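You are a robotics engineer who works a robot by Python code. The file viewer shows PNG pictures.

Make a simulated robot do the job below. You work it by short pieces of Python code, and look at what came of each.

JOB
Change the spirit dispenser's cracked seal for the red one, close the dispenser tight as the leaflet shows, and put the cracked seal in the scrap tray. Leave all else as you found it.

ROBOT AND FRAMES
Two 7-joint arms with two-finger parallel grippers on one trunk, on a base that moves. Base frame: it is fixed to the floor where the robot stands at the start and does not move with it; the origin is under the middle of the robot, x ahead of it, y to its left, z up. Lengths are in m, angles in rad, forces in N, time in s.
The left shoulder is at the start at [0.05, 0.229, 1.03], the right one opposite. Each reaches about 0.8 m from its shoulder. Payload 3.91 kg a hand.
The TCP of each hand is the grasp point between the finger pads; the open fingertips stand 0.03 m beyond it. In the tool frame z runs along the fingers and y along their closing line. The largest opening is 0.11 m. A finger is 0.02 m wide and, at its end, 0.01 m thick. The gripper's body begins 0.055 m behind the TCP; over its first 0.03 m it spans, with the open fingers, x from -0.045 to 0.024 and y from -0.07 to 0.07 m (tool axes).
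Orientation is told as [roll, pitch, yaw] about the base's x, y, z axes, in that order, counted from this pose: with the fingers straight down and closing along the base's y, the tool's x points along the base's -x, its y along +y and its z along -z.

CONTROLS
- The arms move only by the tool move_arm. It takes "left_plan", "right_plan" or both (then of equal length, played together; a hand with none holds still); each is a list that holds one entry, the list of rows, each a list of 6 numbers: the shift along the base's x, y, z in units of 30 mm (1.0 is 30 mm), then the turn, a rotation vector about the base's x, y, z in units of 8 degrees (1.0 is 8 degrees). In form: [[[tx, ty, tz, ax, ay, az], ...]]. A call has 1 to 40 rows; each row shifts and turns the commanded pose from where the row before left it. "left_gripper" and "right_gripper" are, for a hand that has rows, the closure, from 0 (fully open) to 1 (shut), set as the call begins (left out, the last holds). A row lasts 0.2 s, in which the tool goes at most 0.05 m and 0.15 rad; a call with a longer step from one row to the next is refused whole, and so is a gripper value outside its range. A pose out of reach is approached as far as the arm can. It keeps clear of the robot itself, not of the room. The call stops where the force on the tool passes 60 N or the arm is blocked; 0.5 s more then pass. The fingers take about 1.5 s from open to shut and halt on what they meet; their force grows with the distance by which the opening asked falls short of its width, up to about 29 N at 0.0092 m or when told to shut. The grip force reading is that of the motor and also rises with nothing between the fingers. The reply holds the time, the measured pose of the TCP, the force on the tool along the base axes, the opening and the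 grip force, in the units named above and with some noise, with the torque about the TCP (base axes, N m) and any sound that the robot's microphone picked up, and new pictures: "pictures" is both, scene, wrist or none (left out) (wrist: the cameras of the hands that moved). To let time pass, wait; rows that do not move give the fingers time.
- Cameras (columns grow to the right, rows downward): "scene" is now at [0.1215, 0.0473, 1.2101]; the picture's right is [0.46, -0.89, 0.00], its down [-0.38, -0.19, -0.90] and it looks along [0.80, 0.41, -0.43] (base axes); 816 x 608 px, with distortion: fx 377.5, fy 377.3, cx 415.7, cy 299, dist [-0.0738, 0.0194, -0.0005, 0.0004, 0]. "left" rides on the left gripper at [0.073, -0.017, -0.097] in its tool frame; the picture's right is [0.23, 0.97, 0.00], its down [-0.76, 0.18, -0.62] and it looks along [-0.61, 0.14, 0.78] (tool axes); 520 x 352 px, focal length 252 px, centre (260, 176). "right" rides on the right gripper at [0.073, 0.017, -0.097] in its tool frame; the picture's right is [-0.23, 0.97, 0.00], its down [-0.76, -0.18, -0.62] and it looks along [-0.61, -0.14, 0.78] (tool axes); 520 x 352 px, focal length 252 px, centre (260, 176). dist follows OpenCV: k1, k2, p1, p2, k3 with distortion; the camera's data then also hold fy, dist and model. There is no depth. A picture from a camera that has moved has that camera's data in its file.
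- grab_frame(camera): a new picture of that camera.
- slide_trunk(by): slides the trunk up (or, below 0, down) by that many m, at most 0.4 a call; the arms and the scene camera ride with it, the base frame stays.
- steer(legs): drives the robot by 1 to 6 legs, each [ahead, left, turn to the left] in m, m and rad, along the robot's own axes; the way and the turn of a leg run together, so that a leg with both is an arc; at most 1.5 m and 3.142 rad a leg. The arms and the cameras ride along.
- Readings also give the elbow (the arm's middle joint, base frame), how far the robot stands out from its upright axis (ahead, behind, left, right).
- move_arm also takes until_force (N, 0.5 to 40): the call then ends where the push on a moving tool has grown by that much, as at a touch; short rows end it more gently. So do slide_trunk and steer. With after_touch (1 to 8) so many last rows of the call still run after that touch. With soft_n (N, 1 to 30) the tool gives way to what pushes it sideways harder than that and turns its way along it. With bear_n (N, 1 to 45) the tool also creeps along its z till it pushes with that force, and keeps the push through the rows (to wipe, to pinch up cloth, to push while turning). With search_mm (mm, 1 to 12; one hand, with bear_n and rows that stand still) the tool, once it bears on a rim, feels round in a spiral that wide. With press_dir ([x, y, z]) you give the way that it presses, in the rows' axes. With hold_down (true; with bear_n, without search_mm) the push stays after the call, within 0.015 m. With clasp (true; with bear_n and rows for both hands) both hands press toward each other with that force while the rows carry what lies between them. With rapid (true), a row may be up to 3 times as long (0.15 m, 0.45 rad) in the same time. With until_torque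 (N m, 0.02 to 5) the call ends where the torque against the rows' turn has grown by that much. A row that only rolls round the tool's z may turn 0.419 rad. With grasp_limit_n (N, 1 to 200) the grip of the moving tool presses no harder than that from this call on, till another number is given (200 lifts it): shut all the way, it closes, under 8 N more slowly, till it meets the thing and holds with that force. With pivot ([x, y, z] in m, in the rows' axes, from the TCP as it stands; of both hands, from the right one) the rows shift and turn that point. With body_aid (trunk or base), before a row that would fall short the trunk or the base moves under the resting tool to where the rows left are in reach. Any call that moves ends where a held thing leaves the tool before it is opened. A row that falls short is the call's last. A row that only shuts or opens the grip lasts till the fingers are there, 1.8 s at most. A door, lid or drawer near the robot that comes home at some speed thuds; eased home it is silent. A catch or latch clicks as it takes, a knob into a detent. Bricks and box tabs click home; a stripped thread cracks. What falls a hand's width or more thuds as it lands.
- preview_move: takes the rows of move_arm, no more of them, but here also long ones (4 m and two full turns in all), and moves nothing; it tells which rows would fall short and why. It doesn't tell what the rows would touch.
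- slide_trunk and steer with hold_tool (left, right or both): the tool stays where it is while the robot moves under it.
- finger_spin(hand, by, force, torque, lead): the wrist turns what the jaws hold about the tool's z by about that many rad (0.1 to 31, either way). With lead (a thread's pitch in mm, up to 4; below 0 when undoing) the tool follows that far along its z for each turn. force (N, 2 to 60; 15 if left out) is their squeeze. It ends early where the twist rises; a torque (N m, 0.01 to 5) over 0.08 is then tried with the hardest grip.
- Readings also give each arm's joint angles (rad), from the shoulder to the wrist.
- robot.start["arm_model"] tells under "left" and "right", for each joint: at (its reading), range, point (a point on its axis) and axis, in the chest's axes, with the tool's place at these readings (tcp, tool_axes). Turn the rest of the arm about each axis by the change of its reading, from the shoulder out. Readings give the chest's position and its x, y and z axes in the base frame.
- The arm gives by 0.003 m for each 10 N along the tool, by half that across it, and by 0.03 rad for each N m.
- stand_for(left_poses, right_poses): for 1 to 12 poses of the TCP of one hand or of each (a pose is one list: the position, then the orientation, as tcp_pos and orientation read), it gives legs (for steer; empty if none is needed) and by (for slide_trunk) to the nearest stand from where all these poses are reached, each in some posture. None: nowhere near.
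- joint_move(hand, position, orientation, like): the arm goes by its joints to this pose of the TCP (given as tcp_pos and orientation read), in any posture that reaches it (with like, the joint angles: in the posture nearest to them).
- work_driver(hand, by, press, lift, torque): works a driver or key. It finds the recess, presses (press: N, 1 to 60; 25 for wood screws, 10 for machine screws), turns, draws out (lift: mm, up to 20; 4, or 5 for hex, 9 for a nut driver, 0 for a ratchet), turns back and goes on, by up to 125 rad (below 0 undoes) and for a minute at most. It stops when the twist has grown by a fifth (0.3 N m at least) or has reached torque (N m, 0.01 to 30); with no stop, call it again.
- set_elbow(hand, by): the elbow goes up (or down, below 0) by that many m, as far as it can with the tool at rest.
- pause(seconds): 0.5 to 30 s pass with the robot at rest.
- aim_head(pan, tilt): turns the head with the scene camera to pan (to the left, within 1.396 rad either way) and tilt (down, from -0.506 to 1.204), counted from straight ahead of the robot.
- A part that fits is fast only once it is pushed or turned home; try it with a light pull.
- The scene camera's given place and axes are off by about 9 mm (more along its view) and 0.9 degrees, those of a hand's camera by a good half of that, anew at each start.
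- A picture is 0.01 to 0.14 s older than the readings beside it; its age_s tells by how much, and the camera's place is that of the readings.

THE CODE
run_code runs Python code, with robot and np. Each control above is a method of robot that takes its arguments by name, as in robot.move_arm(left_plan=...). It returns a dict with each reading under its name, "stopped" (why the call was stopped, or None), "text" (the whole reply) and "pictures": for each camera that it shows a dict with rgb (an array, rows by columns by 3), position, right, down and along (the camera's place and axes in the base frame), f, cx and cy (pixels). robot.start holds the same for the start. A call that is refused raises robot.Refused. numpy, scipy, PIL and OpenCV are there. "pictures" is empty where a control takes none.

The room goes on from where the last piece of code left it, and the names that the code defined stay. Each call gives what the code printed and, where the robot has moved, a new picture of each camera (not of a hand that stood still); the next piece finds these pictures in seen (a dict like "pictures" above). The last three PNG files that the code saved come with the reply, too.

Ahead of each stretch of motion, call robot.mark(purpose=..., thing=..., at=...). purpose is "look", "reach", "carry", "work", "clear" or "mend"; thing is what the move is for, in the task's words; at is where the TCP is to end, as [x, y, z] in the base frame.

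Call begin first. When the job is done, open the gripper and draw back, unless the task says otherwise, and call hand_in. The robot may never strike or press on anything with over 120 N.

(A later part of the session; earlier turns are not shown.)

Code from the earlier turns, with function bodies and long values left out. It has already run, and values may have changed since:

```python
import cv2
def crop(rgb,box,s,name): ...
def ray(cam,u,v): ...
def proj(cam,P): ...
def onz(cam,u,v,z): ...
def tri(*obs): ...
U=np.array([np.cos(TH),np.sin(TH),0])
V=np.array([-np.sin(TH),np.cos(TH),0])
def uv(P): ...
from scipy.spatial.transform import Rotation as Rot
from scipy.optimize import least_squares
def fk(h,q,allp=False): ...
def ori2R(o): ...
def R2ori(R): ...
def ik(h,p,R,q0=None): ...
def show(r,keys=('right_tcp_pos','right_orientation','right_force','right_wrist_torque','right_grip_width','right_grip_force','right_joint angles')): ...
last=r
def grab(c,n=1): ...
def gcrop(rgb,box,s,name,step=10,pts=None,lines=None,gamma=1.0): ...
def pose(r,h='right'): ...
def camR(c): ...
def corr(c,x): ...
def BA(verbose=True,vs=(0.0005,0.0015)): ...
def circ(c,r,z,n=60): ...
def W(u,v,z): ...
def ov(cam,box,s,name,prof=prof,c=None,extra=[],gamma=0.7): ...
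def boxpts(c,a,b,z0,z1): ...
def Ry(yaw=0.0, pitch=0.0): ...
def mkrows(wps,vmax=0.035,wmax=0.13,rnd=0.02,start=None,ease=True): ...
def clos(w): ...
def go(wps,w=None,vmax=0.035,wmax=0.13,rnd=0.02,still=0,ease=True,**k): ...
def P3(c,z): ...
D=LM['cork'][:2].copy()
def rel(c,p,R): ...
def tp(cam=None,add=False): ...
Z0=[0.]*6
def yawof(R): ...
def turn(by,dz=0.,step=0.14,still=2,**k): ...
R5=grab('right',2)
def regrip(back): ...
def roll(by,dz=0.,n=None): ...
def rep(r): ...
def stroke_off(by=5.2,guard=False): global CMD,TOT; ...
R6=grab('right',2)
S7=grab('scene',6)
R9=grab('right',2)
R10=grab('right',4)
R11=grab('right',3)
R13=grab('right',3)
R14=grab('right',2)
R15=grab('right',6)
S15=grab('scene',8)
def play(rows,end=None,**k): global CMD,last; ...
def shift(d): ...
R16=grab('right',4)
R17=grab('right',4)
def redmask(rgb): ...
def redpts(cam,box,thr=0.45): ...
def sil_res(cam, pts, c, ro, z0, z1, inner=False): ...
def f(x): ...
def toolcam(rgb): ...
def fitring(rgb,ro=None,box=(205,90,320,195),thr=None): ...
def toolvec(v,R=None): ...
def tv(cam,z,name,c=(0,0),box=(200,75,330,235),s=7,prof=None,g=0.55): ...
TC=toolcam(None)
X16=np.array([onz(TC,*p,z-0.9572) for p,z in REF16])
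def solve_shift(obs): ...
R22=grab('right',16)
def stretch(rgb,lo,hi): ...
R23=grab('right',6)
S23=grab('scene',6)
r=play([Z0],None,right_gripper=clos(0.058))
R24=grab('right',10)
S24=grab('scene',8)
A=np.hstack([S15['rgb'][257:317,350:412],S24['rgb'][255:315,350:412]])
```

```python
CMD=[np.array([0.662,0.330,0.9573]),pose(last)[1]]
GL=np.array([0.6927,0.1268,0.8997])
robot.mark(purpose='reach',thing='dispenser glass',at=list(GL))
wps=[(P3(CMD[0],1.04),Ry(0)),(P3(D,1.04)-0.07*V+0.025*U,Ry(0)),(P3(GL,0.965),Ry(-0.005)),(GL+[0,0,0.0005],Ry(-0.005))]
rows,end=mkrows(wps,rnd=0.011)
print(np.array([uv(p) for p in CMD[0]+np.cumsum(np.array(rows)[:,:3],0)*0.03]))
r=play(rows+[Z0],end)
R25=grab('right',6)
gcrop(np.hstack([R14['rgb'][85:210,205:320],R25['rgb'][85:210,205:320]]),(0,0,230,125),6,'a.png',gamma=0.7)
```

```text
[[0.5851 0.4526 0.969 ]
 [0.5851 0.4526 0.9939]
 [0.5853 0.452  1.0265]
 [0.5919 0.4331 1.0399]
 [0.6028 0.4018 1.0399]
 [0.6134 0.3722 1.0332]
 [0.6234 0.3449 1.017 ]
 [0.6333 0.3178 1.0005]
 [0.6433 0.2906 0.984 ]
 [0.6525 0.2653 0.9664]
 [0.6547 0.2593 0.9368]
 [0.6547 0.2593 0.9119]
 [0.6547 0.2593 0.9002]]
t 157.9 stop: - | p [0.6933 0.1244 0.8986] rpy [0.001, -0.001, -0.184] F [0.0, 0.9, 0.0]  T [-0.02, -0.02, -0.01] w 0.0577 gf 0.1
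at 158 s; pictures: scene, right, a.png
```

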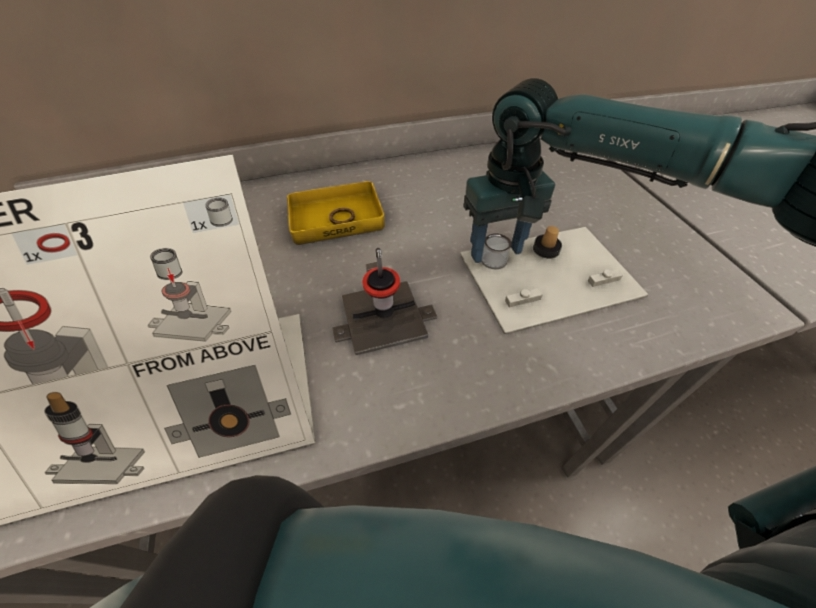

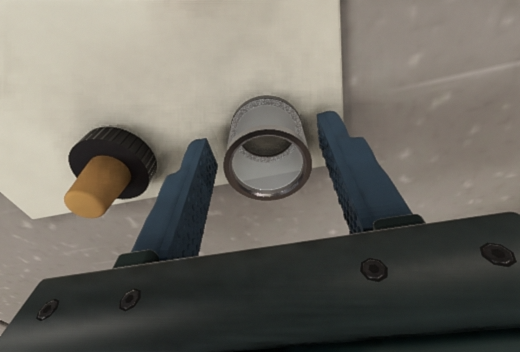

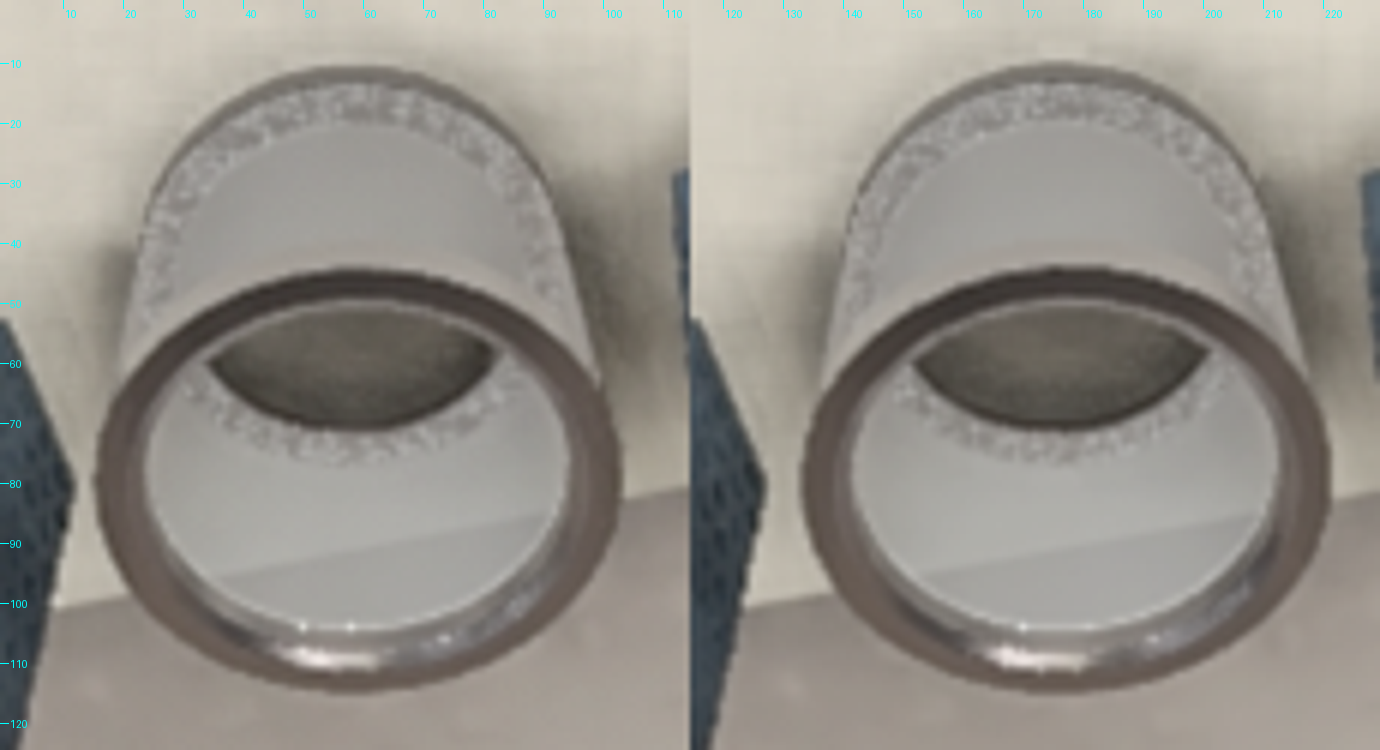

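```python
d=toolvec([0.0,0.0013,0])
r=play([shift(d)]+[Z0]*5,None,right_gripper=1.0,grasp_limit_n=18)
R26=grab('right',4)
CMD=[np.array([0.6928,0.1262,0.8994]),Ry(0.005)]
robot.mark(purpose='carry',thing='dispenser glass',at=list(P3(D,0.98)))
wps=[(P3(CMD[0],0.96),Ry(0)),(P3(D,1.058)-0.07*V+0.02*U,Ry(0)),(P3(D,1.058),Ry(0)),(P3(D,0.992),Ry(0))]
rows,end=mkrows(wps,rnd=0.011,vmax=0.033)
print(np.array([uv(p) for p in CMD[0]+np.cumsum(np.array(rows)[:,:3],0)*0.03]))
if 0.039<r['right_grip_width']<0.043:
    r=play(rows+[Z0],end)
R27=grab('right',8)
gcrop(R11['rgb'],(190,70,340,220),6,'a.png',gamma=0.7)
gcrop(R27['rgb'],(190,70,340,220),6,'b.png',gamma=0.7)
```

```text
t 159.1 stop: - | p [0.6945 0.127  0.8978] rpy [0.001, -0.001, -0.186] F [0.6, 0.8, -0.2] [-0.14, 0.22, 0.06] T [-0.02, -0.01, 0.0] w 0.0411 gf 16.4
[[0.655  0.2587 0.9099]
 [0.655  0.2587 0.9323]
 [0.6532 0.2629 0.96  ]
 [0.6452 0.2828 0.979 ]
 [0.6361 0.3052 0.9967]
 [0.6269 0.3276 1.0144]
 [0.6178 0.35   1.0321]
 [0.6088 0.3725 1.0495]
 [0.6001 0.3982 1.0578]
 [0.5919 0.4269 1.058 ]
 [0.5853 0.4499 1.0519]
 [0.5845 0.4528 1.0249]
 [0.5845 0.4528 1.0025]
 [0.5845 0.4528 0.992 ]]
t 162.4 stop: - | p [0.6615 0.3311 0.9889] rpy [0.003, -0.005, -0.195] F [0.0, 0.3, -0.1]  T [0.02, 0.01, -0.02] w 0.0409 gf 16.0
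at 162 s; pictures: scene, right, a.png, b.png
```

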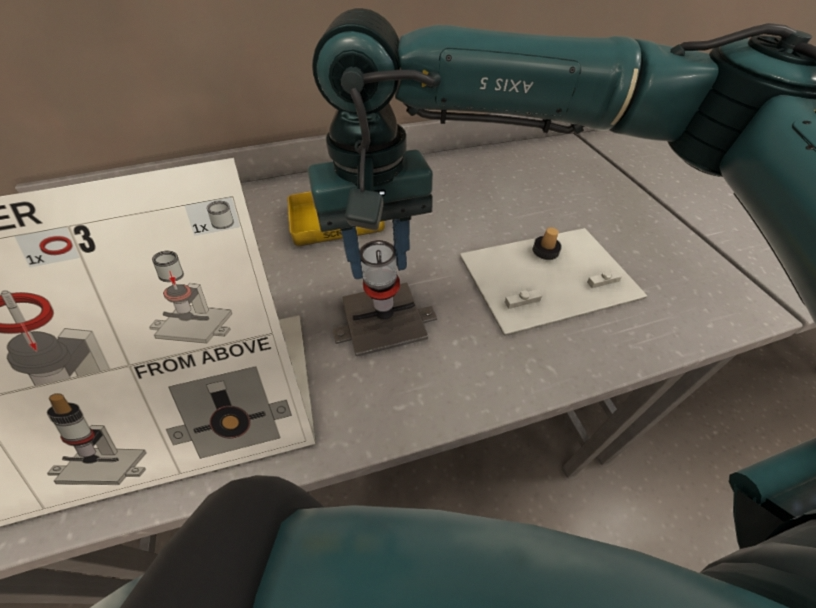

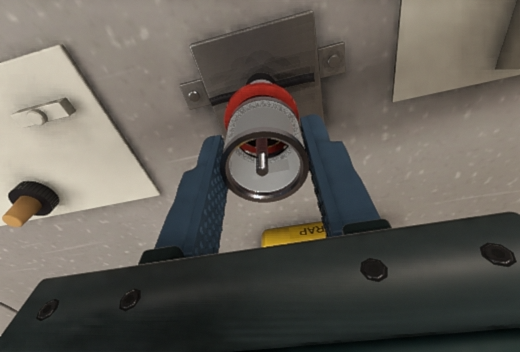

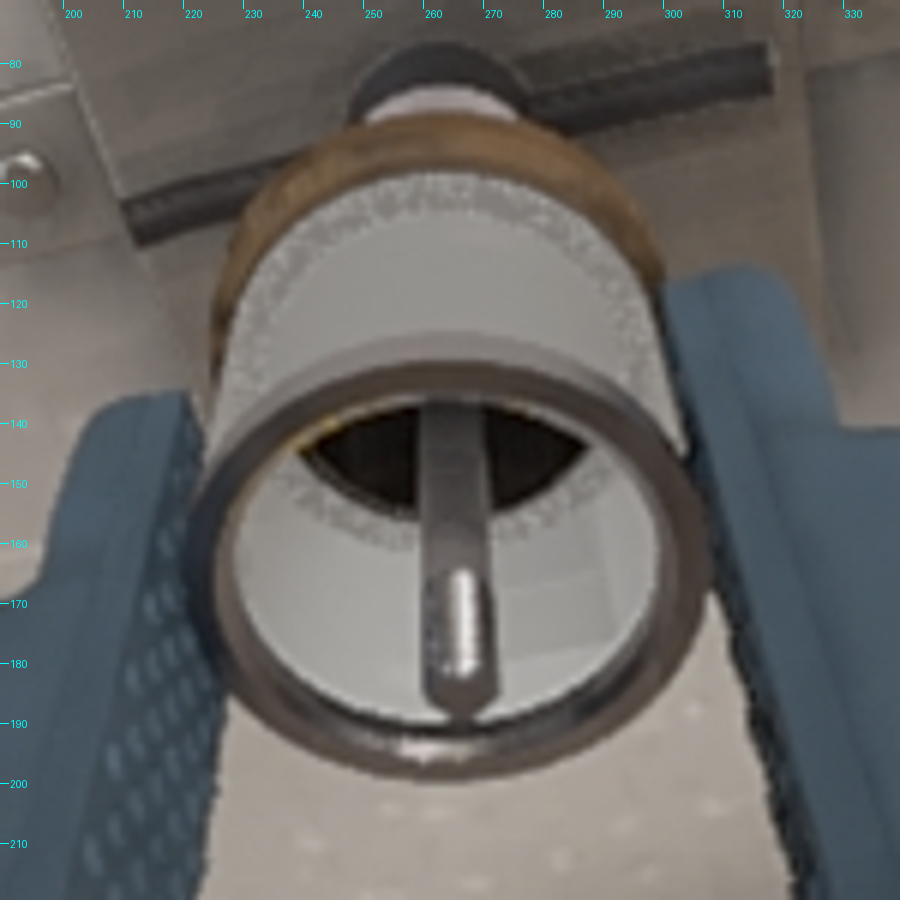

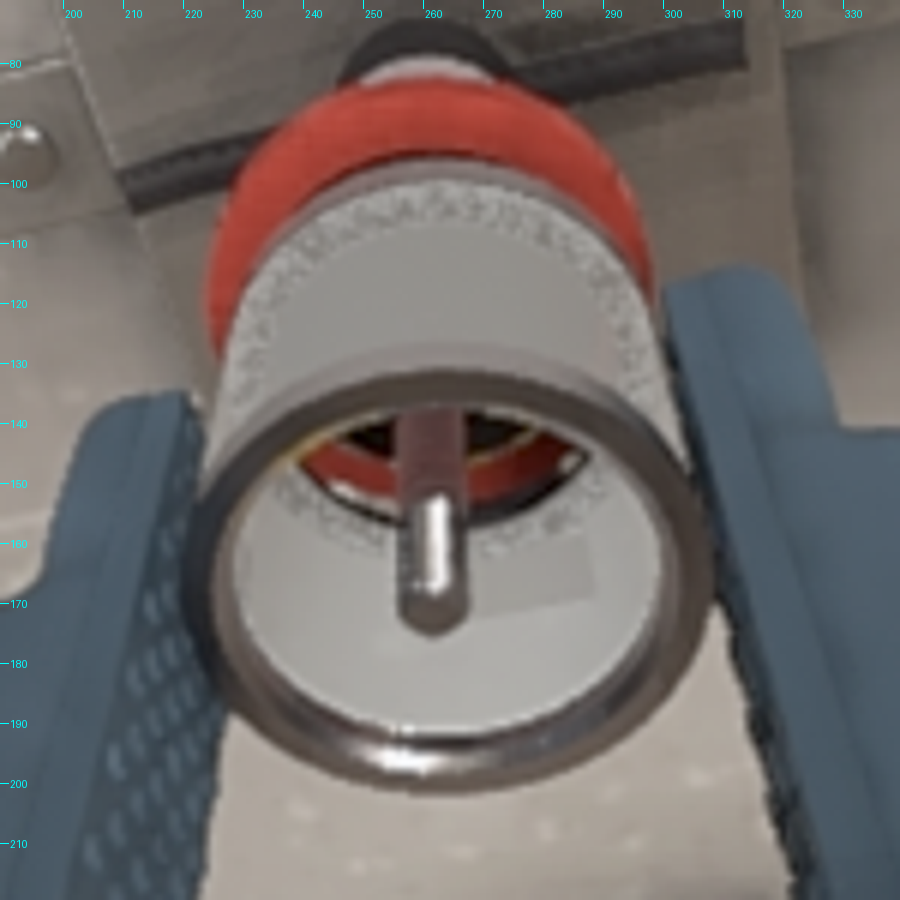

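```python
a=solve_shift([(266,185.8),None,None,(317.8,81.2),(211.2,107)]);print('R11',a,X16[0]+a[0])
b=solve_shift([(261.3,172.3),None,None,(313.5,77.3),(210.3,101.7)]);print('R27',b,X16[0]+b[0])
def fitcirc(pts,r):
    def f(x):
        return np.array([np.linalg.norm(onz(TC,*p,x[2])[:2]-x[:2])-r for p in pts])*1000
    s=least_squares(f,[0,0,-0.005],x_scale=0.001);return s.x,np.std(s.fun)
def edgefit(cam,c0,r,z,angs,sign,w=3.0):
    g=cv2.GaussianBlur(cam['rgb'].astype(np.float32).mean(2),(0,0),0.6)
    from scipy.ndimage import map_coordinates
    pc=proj(TC,[c0[0],c0[1],z])[0];out=[]
    for a in angs:
        p=proj(TC,[c0[0]+r*np.cos(a),c0[1]+r*np.sin(a),z])[0];n=(p-pc)/np.linalg.norm(p-pc)
        t=np.arange(-w,w,0.1);v=map_coordinates(g,[p[1]+n[1]*t,p[0]+n[0]*t],order=3)
        dv=np.gradient(v)*sign;i=np.argmax(dv)
        if 0<i<len(t)-1 and dv[i]>0.5: out.append(p+n*t[i])
    return np.array(out)
angs=np.radians(np.r_[np.arange(-55,56,5),np.arange(125,236,5)])
for n,c in [('R11',R11),('R13',R13),('R26',R26),('R27',R27)]:
    pts=edgefit(c,[0,0],0.0205,-0.0055,angs,1);print(n,len(pts),[fitcirc(pts,r) for r in (0.0205,)])
```

```text
R11 (array([ 0.0009,  0.0013, -0.0227]), array([-0.3, -0.1,  0.6,  0.6, -0. , -0.4])) [0.0009 0.0004 0.0066]
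R27 (array([ 0.0002, -0.0005, -0.0319]), array([-0.2,  0. ,  0.2,  0.1,  0.1, -0.1])) [ 0.0002 -0.0014 -0.0026]
R11 45 [(array([-0.0005,  0.0003, -0.0042]), np.float64(0.25507162543938433))]
R13 46 [(array([-0.0004,  0.0002, -0.0042]), np.float64(0.19239065719369475))]
R26 27 [(array([-0.0003,  0.0003, -0.003 ]), np.float64(0.25045168874733525))]
R27 29 [(array([-0.0007,  0.0005, -0.0026]), np.float64(0.4153837264381927))]
at 162 s; pictures: none, as the robot has not moved
```

```python
d=toolvec([-0.0007,-0.00145,0])
rows=[shift(d)]+[[0,0,-0.06,0,0,0]]*9
Rk=CMD[1].copy()
r=play(rows,None,until_force=5)
CMD=[P3(D,pose(r)[0][2]),Rk]
R28=grab('right',8);S28=grab('scene',8)
gcrop(R28['rgb'],(190,70,340,220),6,'b.png',gamma=0.7)
gcrop(S28['rgb'],(335,225,425,320),10,'c.png',gamma=0.7)
```

```text
t 165.0 stop: stopped in row 10 (right hand): the force on the tool change | p [0.6603 0.3293 0.9787] rpy [0.003, -0.005, -0.195] F [0.2, 0.3, -0.7]  T [0.01, -0.03, 0.0] w 0.0409 gf 15.9
at 165 s; pictures: scene, right, b.png, c.png
```

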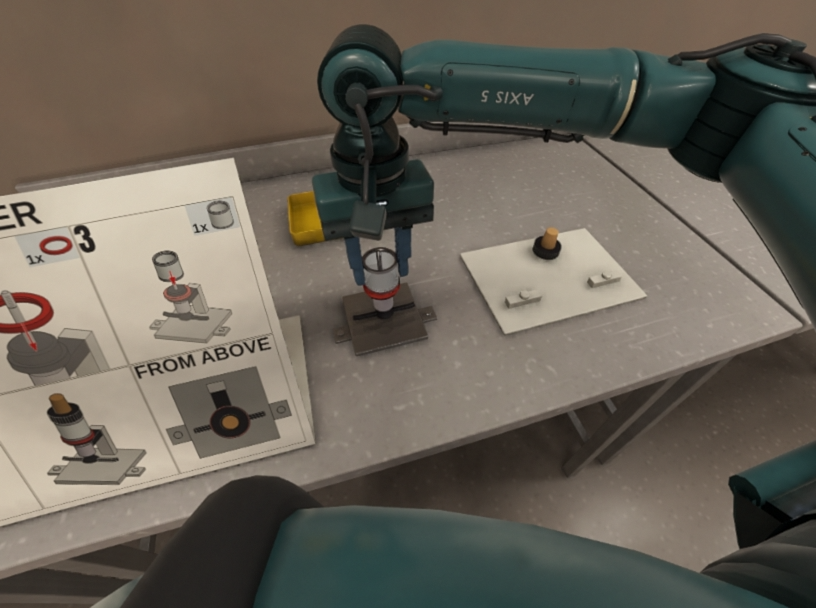

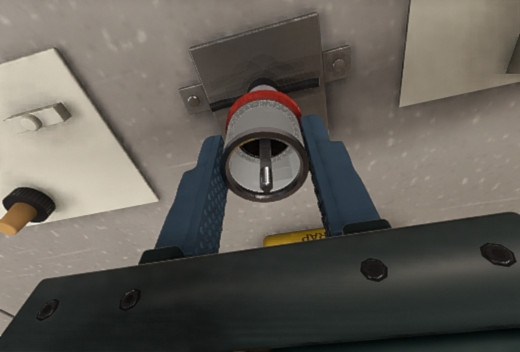

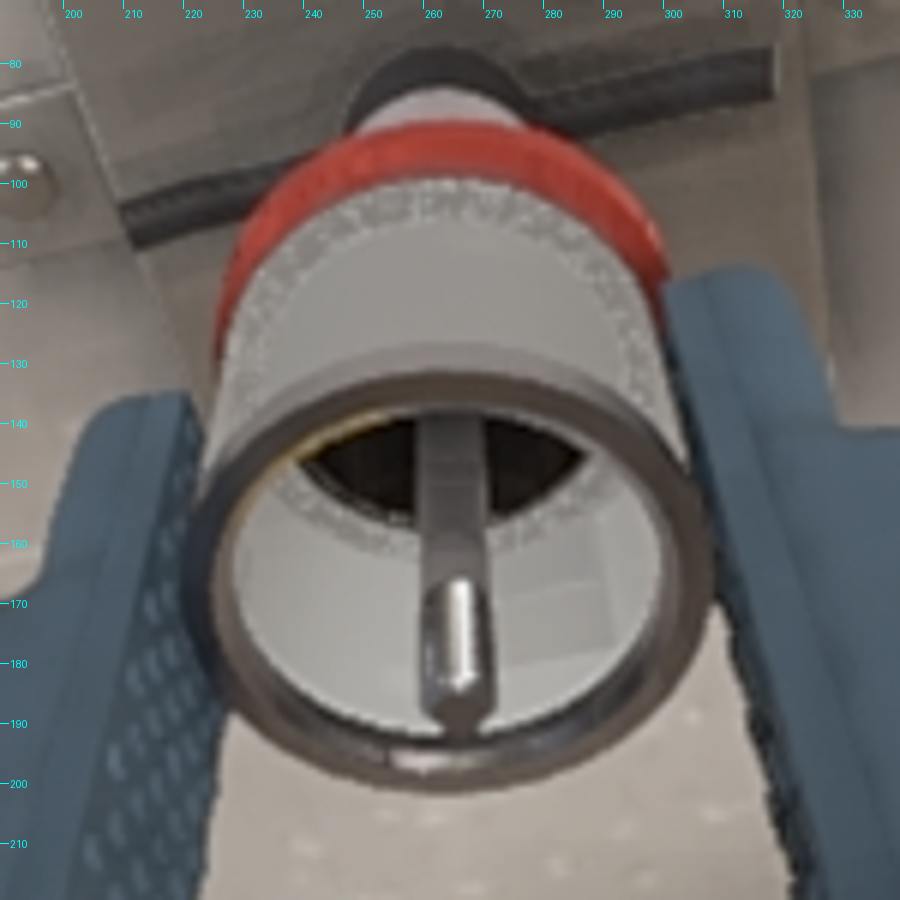

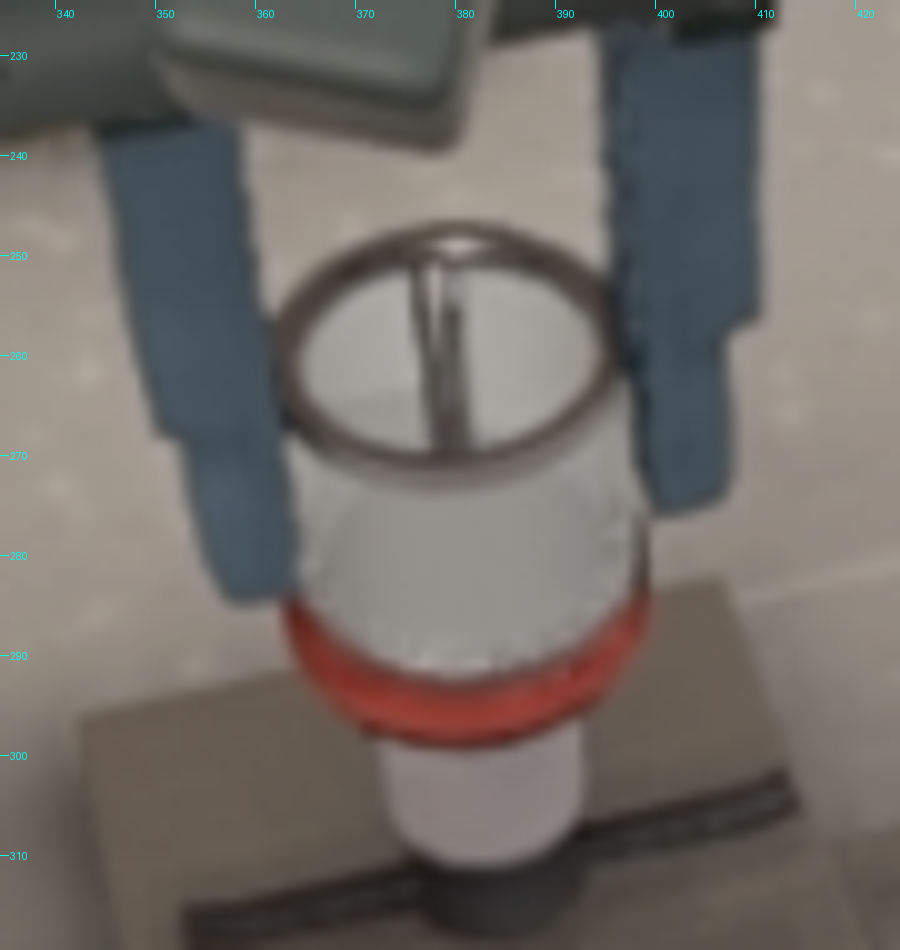

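```python
robot.mark(purpose='clear',thing='dispenser glass',at=list(P3(D,1.04)))
r=play([Z0],None,right_gripper=clos(0.058))
R29=grab('right',8)
CMD=[np.array([0.6608,0.3295,0.9788]),Ry(-0.003)]
CP=np.array([0.6741,0.0345,0.8897])
robot.mark(purpose='reach',thing='dispenser cap',at=list(CP))
wps=[(P3(CMD[0],1.042),Ry(0)),(P3(D,1.042)-0.08*V+0.02*U,Ry(0)),(P3(CP,0.96),Ry(0.0)),(CP+[0,0,0.0008],Ry(0.0))]
rows,end=mkrows(wps,rnd=0.011)
print(np.array([uv(p) for p in CMD[0]+np.cumsum(np.array(rows)[:,:3],0)*0.03]))
r=play(rows+[Z0],end)
R30=grab('right',6);S30=grab('scene',8)
gcrop(np.hstack([R10['rgb'][75:210,205:320],R29['rgb'][75:210,205:320]]),(0,0,230,135),6,'a.png',gamma=0.7)
gcrop(np.hstack([R9['rgb'][85:215,205:320],R30['rgb'][85:215,205:320]]),(0,0,230,130),6,'b.png',gamma=0.7)
gcrop(np.hstack([S7['rgb'][235:320,350:412],S30['rgb'][235:320,350:412]]),(0,0,124,85),10,'c.png',gamma=0.7)
```

```text
t 165.5 stop: - | p [0.6603 0.3292 0.9786] rpy [0.003, -0.005, -0.195] F [0.3, -0.7, -0.1] [0.33, 0.24, 0.12] T [0.01, 0.02, 0.01] w 0.0576 gf 0.0
[[0.584  0.4519 0.9906]
 [0.584  0.4519 1.0157]
 [0.5862 0.4432 1.0403]
 [0.5942 0.4123 1.042 ]
 [0.6026 0.3799 1.0414]
 [0.6102 0.3489 1.0326]
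 [0.6176 0.3184 1.0205]
 [0.6249 0.2879 1.0085]
 [0.6323 0.2575 0.9965]
 [0.6396 0.227  0.9844]
 [0.6469 0.1965 0.9724]
 [0.6534 0.1696 0.9579]
 [0.6545 0.1651 0.9274]
 [0.6545 0.1651 0.9023]
 [0.6545 0.1651 0.8905]]
t 169.1 stop: - | p [0.6749 0.0362 0.8892] rpy [0.003, -0.005, -0.193] F [-0.9, 0.8, -0.3]  T [-0.01, 0.0, 0.0] w 0.0576 gf 0.1
at 169 s; pictures: scene, right, a.png, b.png, c.png
```

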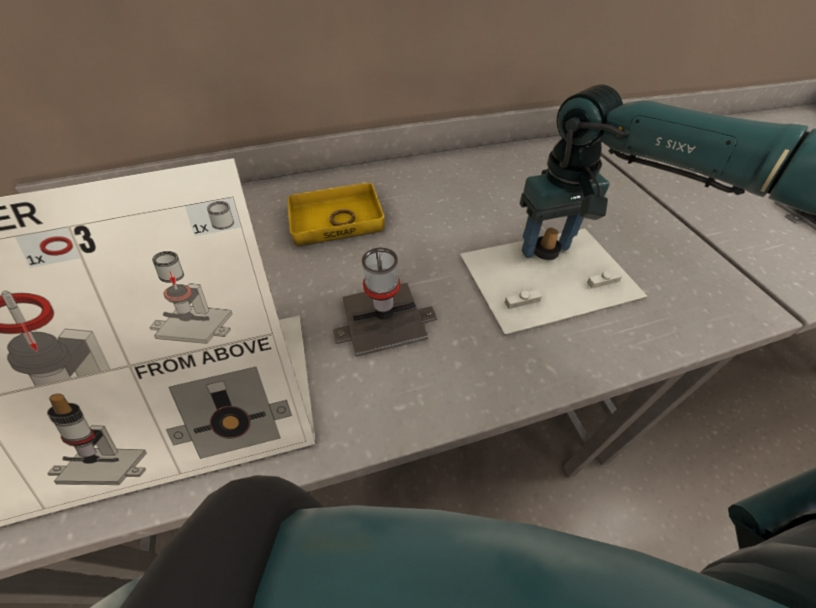

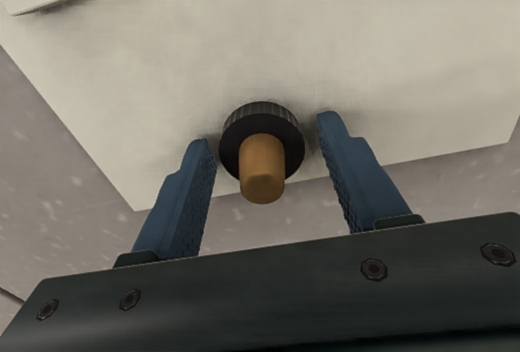

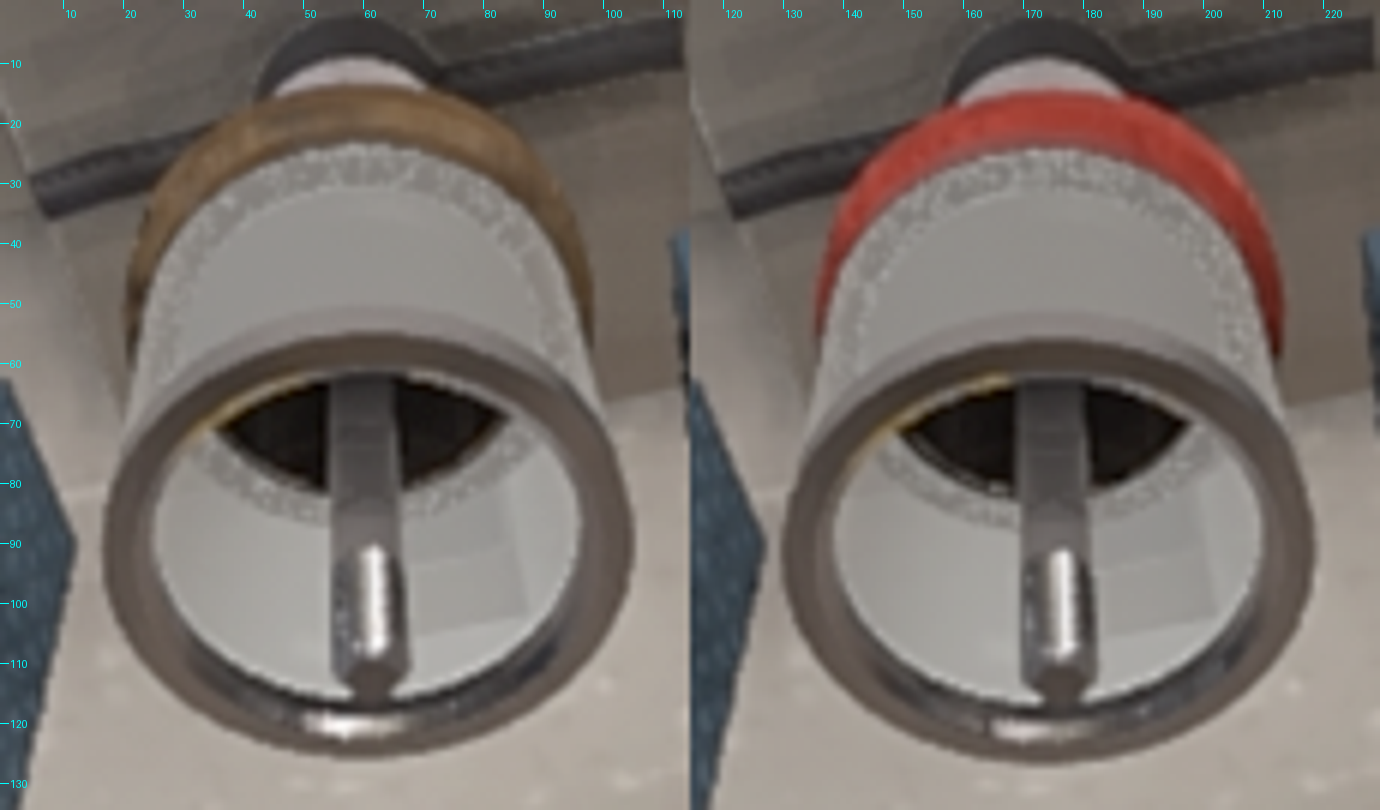

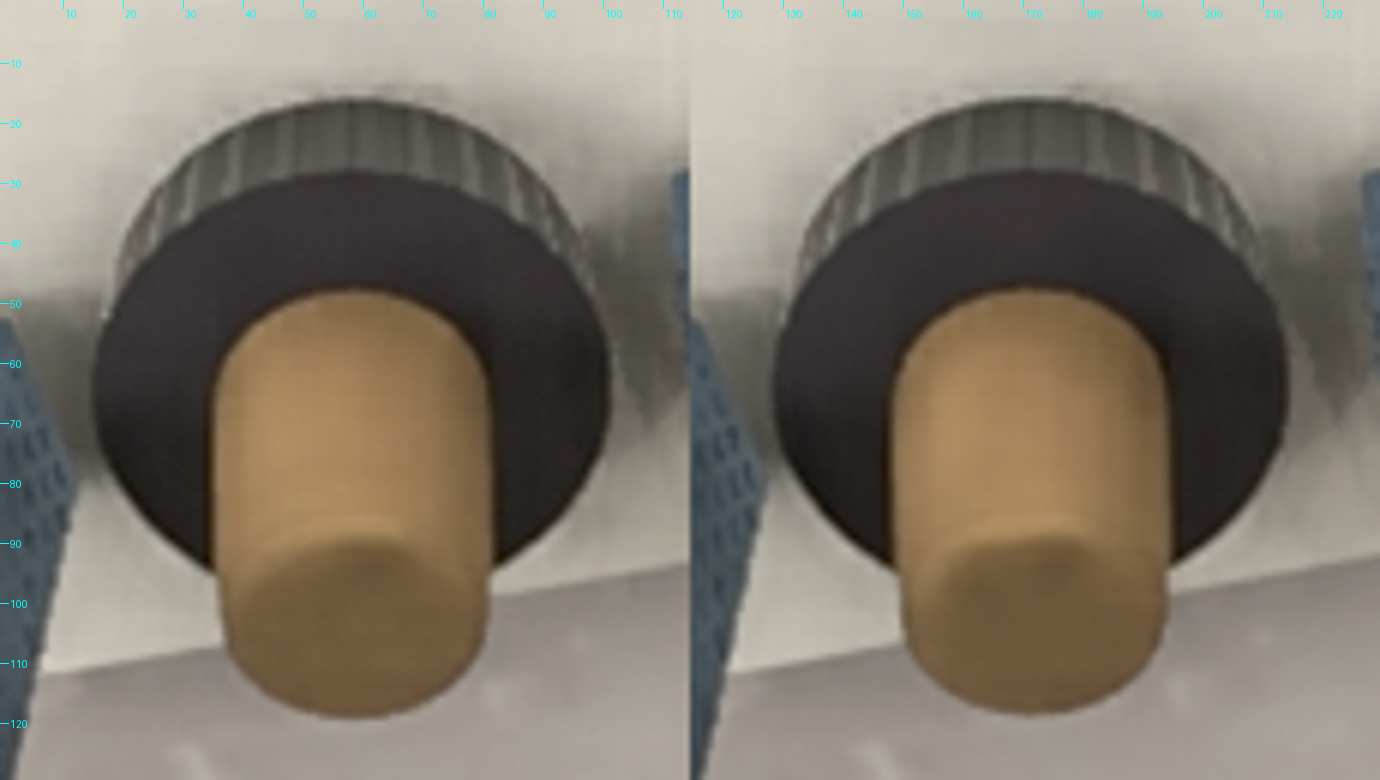

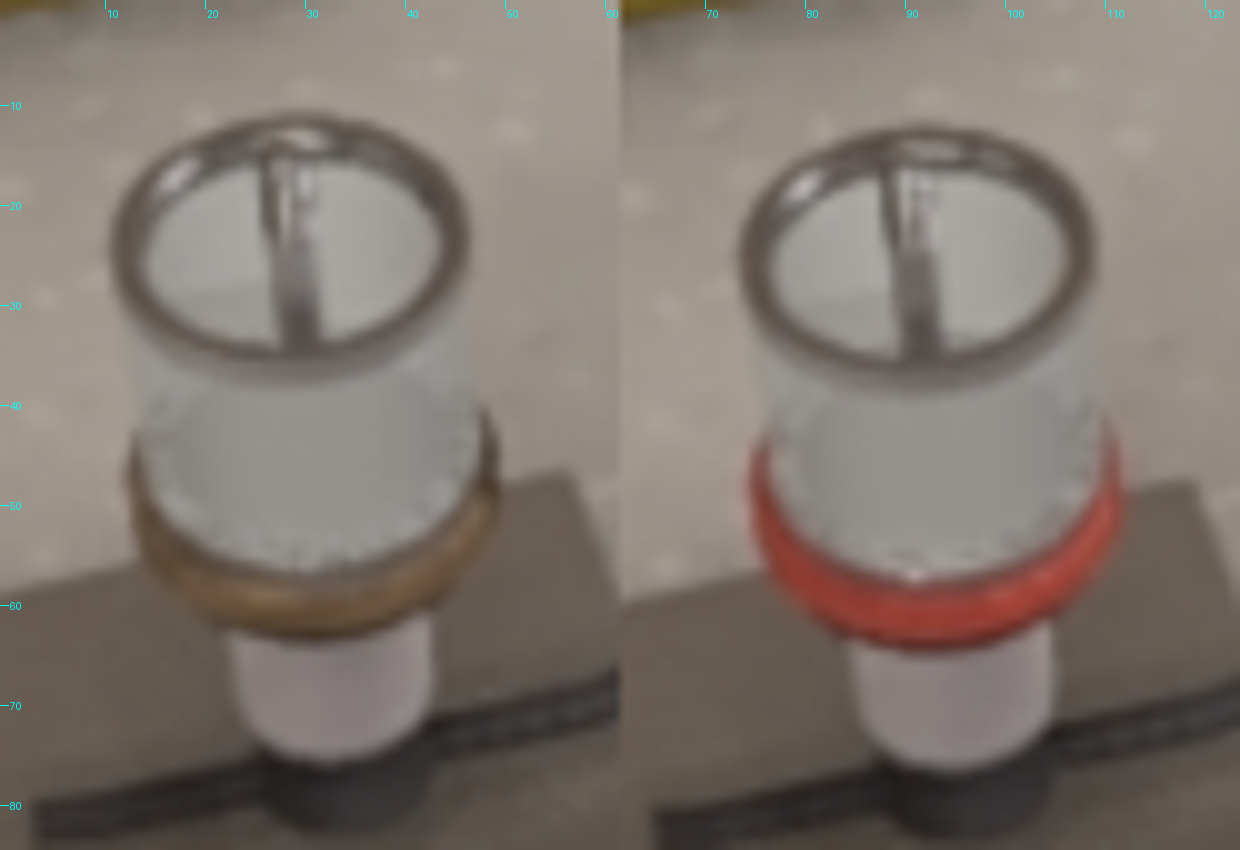

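```python
d=toolvec([0.0,-0.0009,0])
r=play([shift(d)]+[Z0]*4,None,right_gripper=1.0,grasp_limit_n=200)
R31=grab('right',4)
CMD=[np.array([0.6744,0.0348,0.8897]),Ry(-0.003)]
robot.mark(purpose='carry',thing='dispenser cap',at=list(P3(D,1.009)))
wps=[(P3(CMD[0],0.95),Ry(0.02)),(P3(D,1.058)-0.07*V+0.012*U,Ry(0.85)),(P3(D,1.056),Ry(0.99)),(P3(D,1.0285),Ry(0.99))]
rows,end=mkrows(wps,rnd=0.011,vmax=0.033)
print(np.array([uv(p) for p in CMD[0]+np.cumsum(np.array(rows)[:,:3],0)*0.03]))
pv=robot.preview_move(right_plan=[rows])['text'];print(pv)
if 0.040<r['right_grip_width']<0.045 and 'every row' in pv:
    r=play(rows+[Z0],end);print(r['right_joint angles'])
R32=grab('right',8);S32=grab('scene',6)
gcrop(R6['rgb'],(180,0,340,170),6,'a.png',gamma=0.7)
gcrop(R32['rgb'],(180,0,340,170),6,'b.png',gamma=0.7)
gcrop(S32['rgb'],(330,180,430,320),7,'c.png',gamma=0.7)
```

```text
t 170.4 stop: - | p [0.6757 0.0341 0.8924] rpy [0.003, -0.006, -0.186] F [0.1, -0.2, 0.6] [0.04, -0.37, 0.05] T [-0.02, 0.0, 0.01] w 0.0416 gf 28.9
[[0.6547 0.1655 0.9005]
 [0.6547 0.1655 0.9237]
 [0.653  0.1717 0.9506]
 [0.6464 0.1965 0.9654]
 [0.6392 0.2234 0.9788]
 [0.632  0.2504 0.9922]
 [0.6248 0.2773 1.0056]
 [0.6175 0.3042 1.019 ]
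 [0.6103 0.3312 1.0324]
 [0.6031 0.3581 1.0457]
 [0.5963 0.3857 1.0564]
 [0.5908 0.4158 1.0571]
 [0.5859 0.4445 1.0544]
 [0.5846 0.4524 1.039 ]
 [0.5845 0.4528 1.0285]]
every row is in reach
t 173.8 stop: - | p [0.6615 0.3273 1.0282] rpy [0.004, -0.003, 0.803] F [-0.5, 0.3, 0.2]  T [0.0, 0.02, 0.02] w 0.0416 gf 28.9
[1.663, 0.487, -1.438, 1.73, -1.459, 1.726, -2.873]
at 174 s; pictures: scene, right, a.png, b.png, c.png
```

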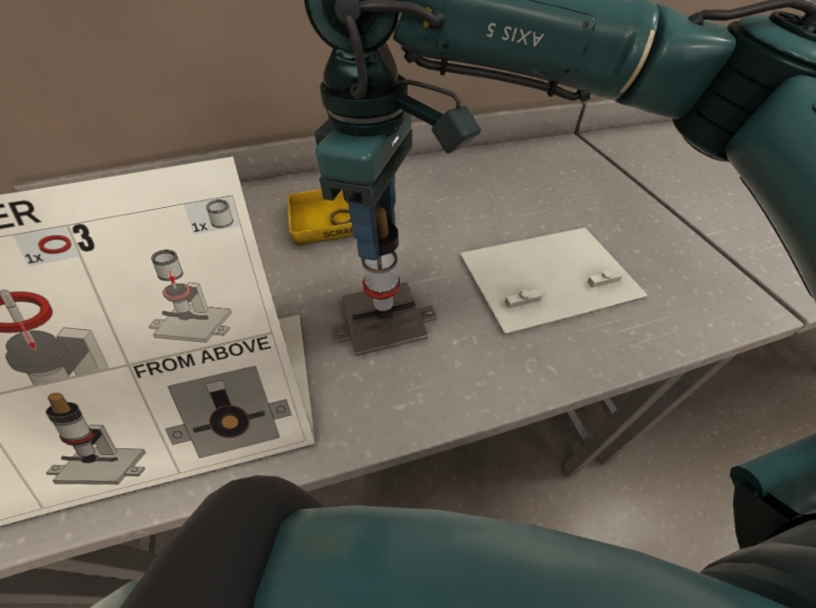

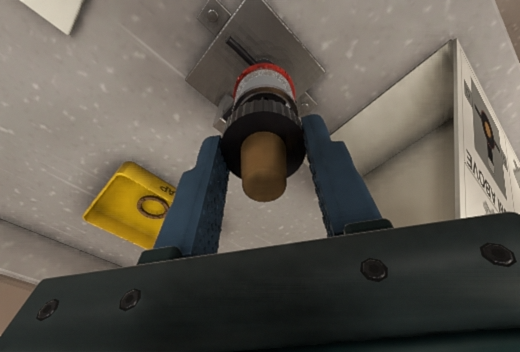

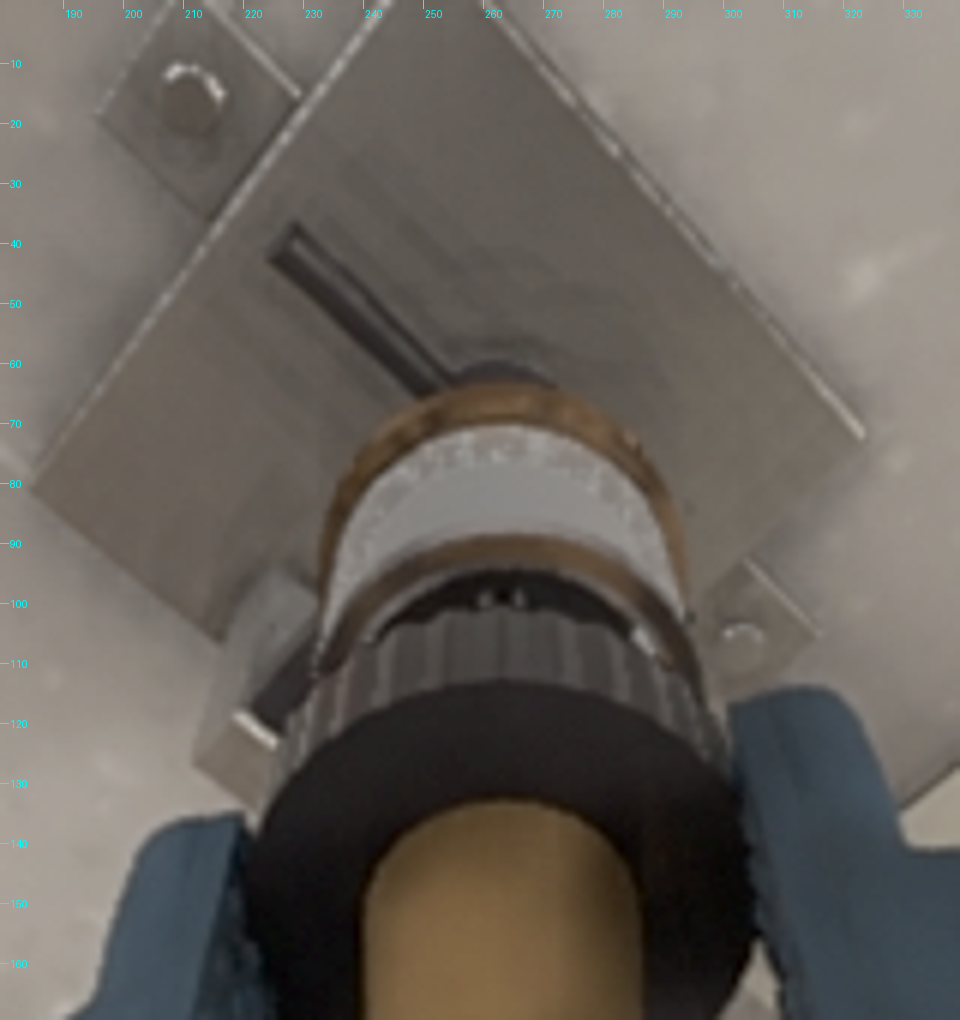

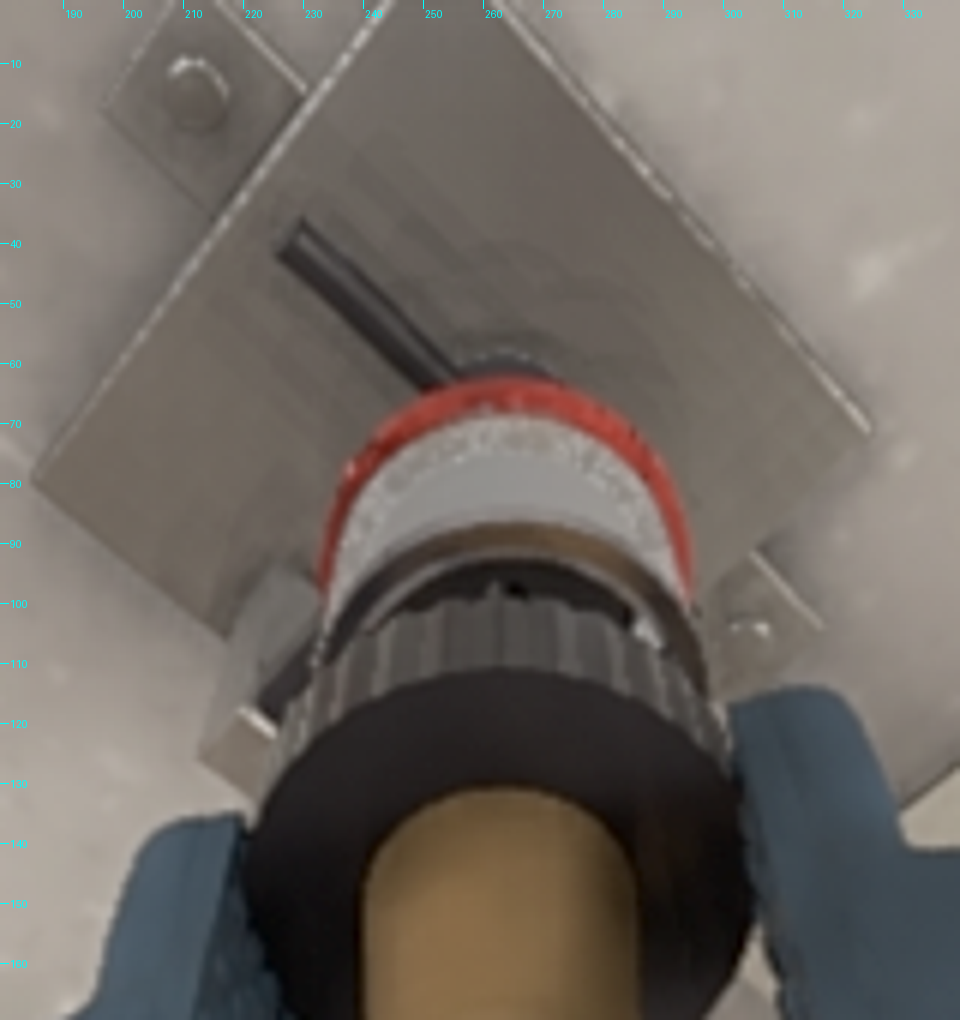

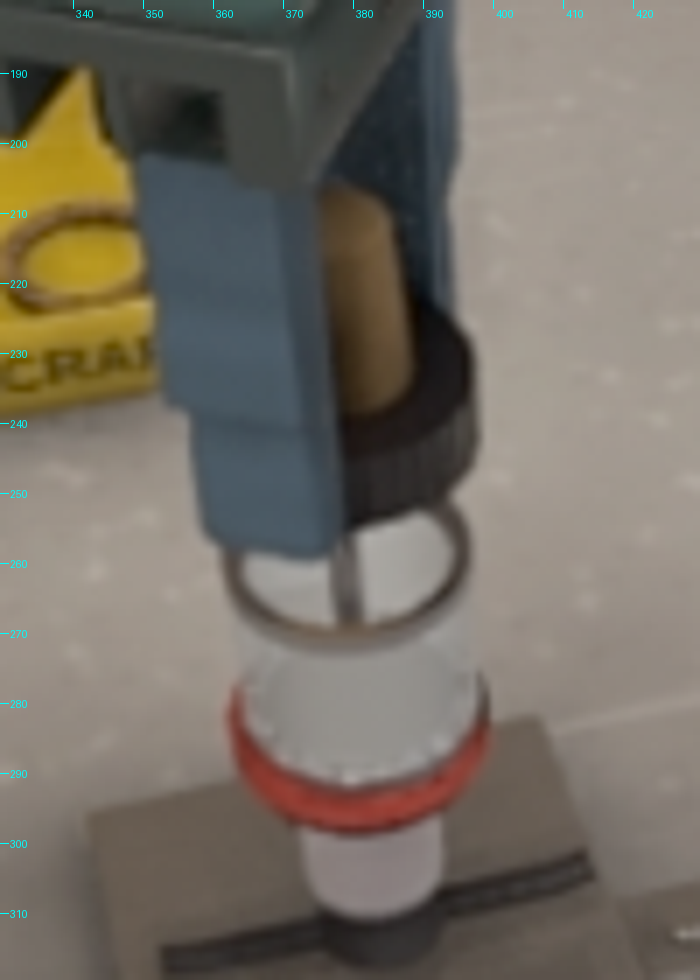

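```python
def track(A,B,p,h=7,hw=None):
    hw=hw or h
    a=cv2.GaussianBlur(A.astype(np.float32).mean(2),(0,0),0.8);b=cv2.GaussianBlur(B.astype(np.float32).mean(2),(0,0),0.8)
    ta=cv2.getRectSubPix(a,(2*hw+1,2*h+1),tuple(map(float,p)));ta=(ta-ta.mean())/ta.std()
    def f(d):
        t=cv2.getRectSubPix(b,(2*hw+1,2*h+1),(float(p[0]+d[0]),float(p[1]+d[1])));return ((t-t.mean())/t.std()-ta).ravel()
    best=min(((np.sum(f((i,j))**2),i,j) for i in range(-6,7) for j in range(-6,7)))
    from scipy.optimize import minimize
    s=minimize(lambda d:np.sum(f(d)**2),best[1:],method='Nelder-Mead',options=dict(initial_simplex=np.array(best[1:])+np.array([[0,0],[.5,0],[0,.5]]),xatol=0.02))
    return s.x
A,B=R6['rgb'],R32['rgb']
fe=[((211,15),0.857),((227,40),0.883),((322,72),0.856),((186,81),0.856),((220,119),0.934),((305,95),0.856),((213,126),0.934)]
X=np.array([onz(TC,*p,z-1.0279) for p,z in fe]);dd=np.array([track(A,B,p,6) for p,z in fe]);print(dd)
s=least_squares(lambda t:(proj(TC,X+t)-np.array([p for p,z in fe])-dd).ravel(),[0,0,0.],x_scale=0.001);print('base shift',s.x,s.fun.round(1))
tb=s.x
fc=[((263,113),-0.0185,4,18),((263,133),-0.0185,5,16),((263,203),0.009,5,16),((236,174),-0.0185,4,6),((292,174),-0.0185,4,6)]
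X=np.array([onz(TC,*p,z) for p,z,_,_ in fc[:3]]);dd=np.array([track(A,B,p,h,hw) for p,z,h,hw in fc[:3]]);print(dd)
s=least_squares(lambda t:(proj(TC,X+t)-np.array([f[0] for f in fc[:3]])-dd).ravel(),[0,0,0.],x_scale=0.001);print('cap shift',s.x,s.fun.round(1))
print('move',tb-s.x)
```

```text
[[ 1.     -0.9259]
 [ 1.1959 -0.6714]
 [ 0.7061 -1.084 ]
 [ 0.3224 -1.2407]
 [ 0.7553 -1.    ]
 [ 1.1777 -0.3595]
 [ 0.9665 -1.1483]]
base shift [-0.0005  0.001  -0.0003] [-0.1 -0.1 -0.3 -0.4  0.2  0.3  0.4  0.4  0.2  0.  -0.4 -0.4 -0.   0.2]
[[-0.2382 -2.    ]
 [-0.6672 -2.1186]
 [-0.3871 -2.7019]]
cap shift [-0.0004 -0.0001 -0.0013] [-0.2 -0.   0.3  0.1 -0.1 -0. ]
move [-0.0001  0.001   0.0011]
at 174 s; pictures: none, as the robot has not moved
```

```python
def tr2(A,B,p,g,h=6):
    M=np.float32([[1,0,-g[0]],[0,1,-g[1]]]);B2=cv2.warpAffine(B,M,(520,352));return track(A,B2,p,h)+g
A=R5['rgb']
gcrop(A,(170,0,350,170),6,'a.png',gamma=0.7)
fe=[((211,15),0.857),((227,40),0.883),((322,72),0.856),((186,81),0.856),((220,119),0.934),((305,95),0.856)]
X6=np.array([onz(TC,*p,z-1.0279) for p,z in fe])
g=proj(TC,X6+[0,0,0.022])-np.array([p for p,z in fe])
dd=np.array([tr2(R6['rgb'],A,p,gi) for (p,z),gi in zip(fe,g)])
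def f(x):
    return np.r_[(proj(TC,Rot.from_rotvec(x[3:]).apply(X6)+x[:3])-np.array([p for p,z in fe])-dd).ravel(),x[3:]/0.01]
s=least_squares(f,[0,0,0.022,0,0,0],x_scale=0.001);print('R6->R5',s.x,s.fun.round(1))
X=np.array([onz(TC,*p,z) for p,z,_,_ in fc[:3]]);d2=np.array([track(R6['rgb'],A,p,h,hw) for p,z,h,hw in fc[:3]])
s2=least_squares(lambda t:(proj(TC,X+t)-np.array([f[0] for f in fc[:3]])-d2).ravel(),[0,0,0.],x_scale=0.001);print('cap R6->R5',s2.x)
tip6=np.array([0,0,0.9865-1.0279]);print('rod shift R6->R5',Rot.from_rotvec(s.x[3:]).apply(tip6)+s.x[:3]-tip6)
```

```text
R6->R5 [-0.0002 -0.0003  0.0216 -0.0024 -0.0046 -0.0066] [ 0.1  0.3 -0.4 -0.9  0.1  0.1  0.9  0.1 -0.1  1.  -0.5 -0.7 -0.2 -0.5
 -0.7]
cap R6->R5 [ 0.0007 -0.0004 -0.0004]
rod shift R6->R5 [-0.     -0.0004  0.0216]
at 174 s; pictures: a.png
```

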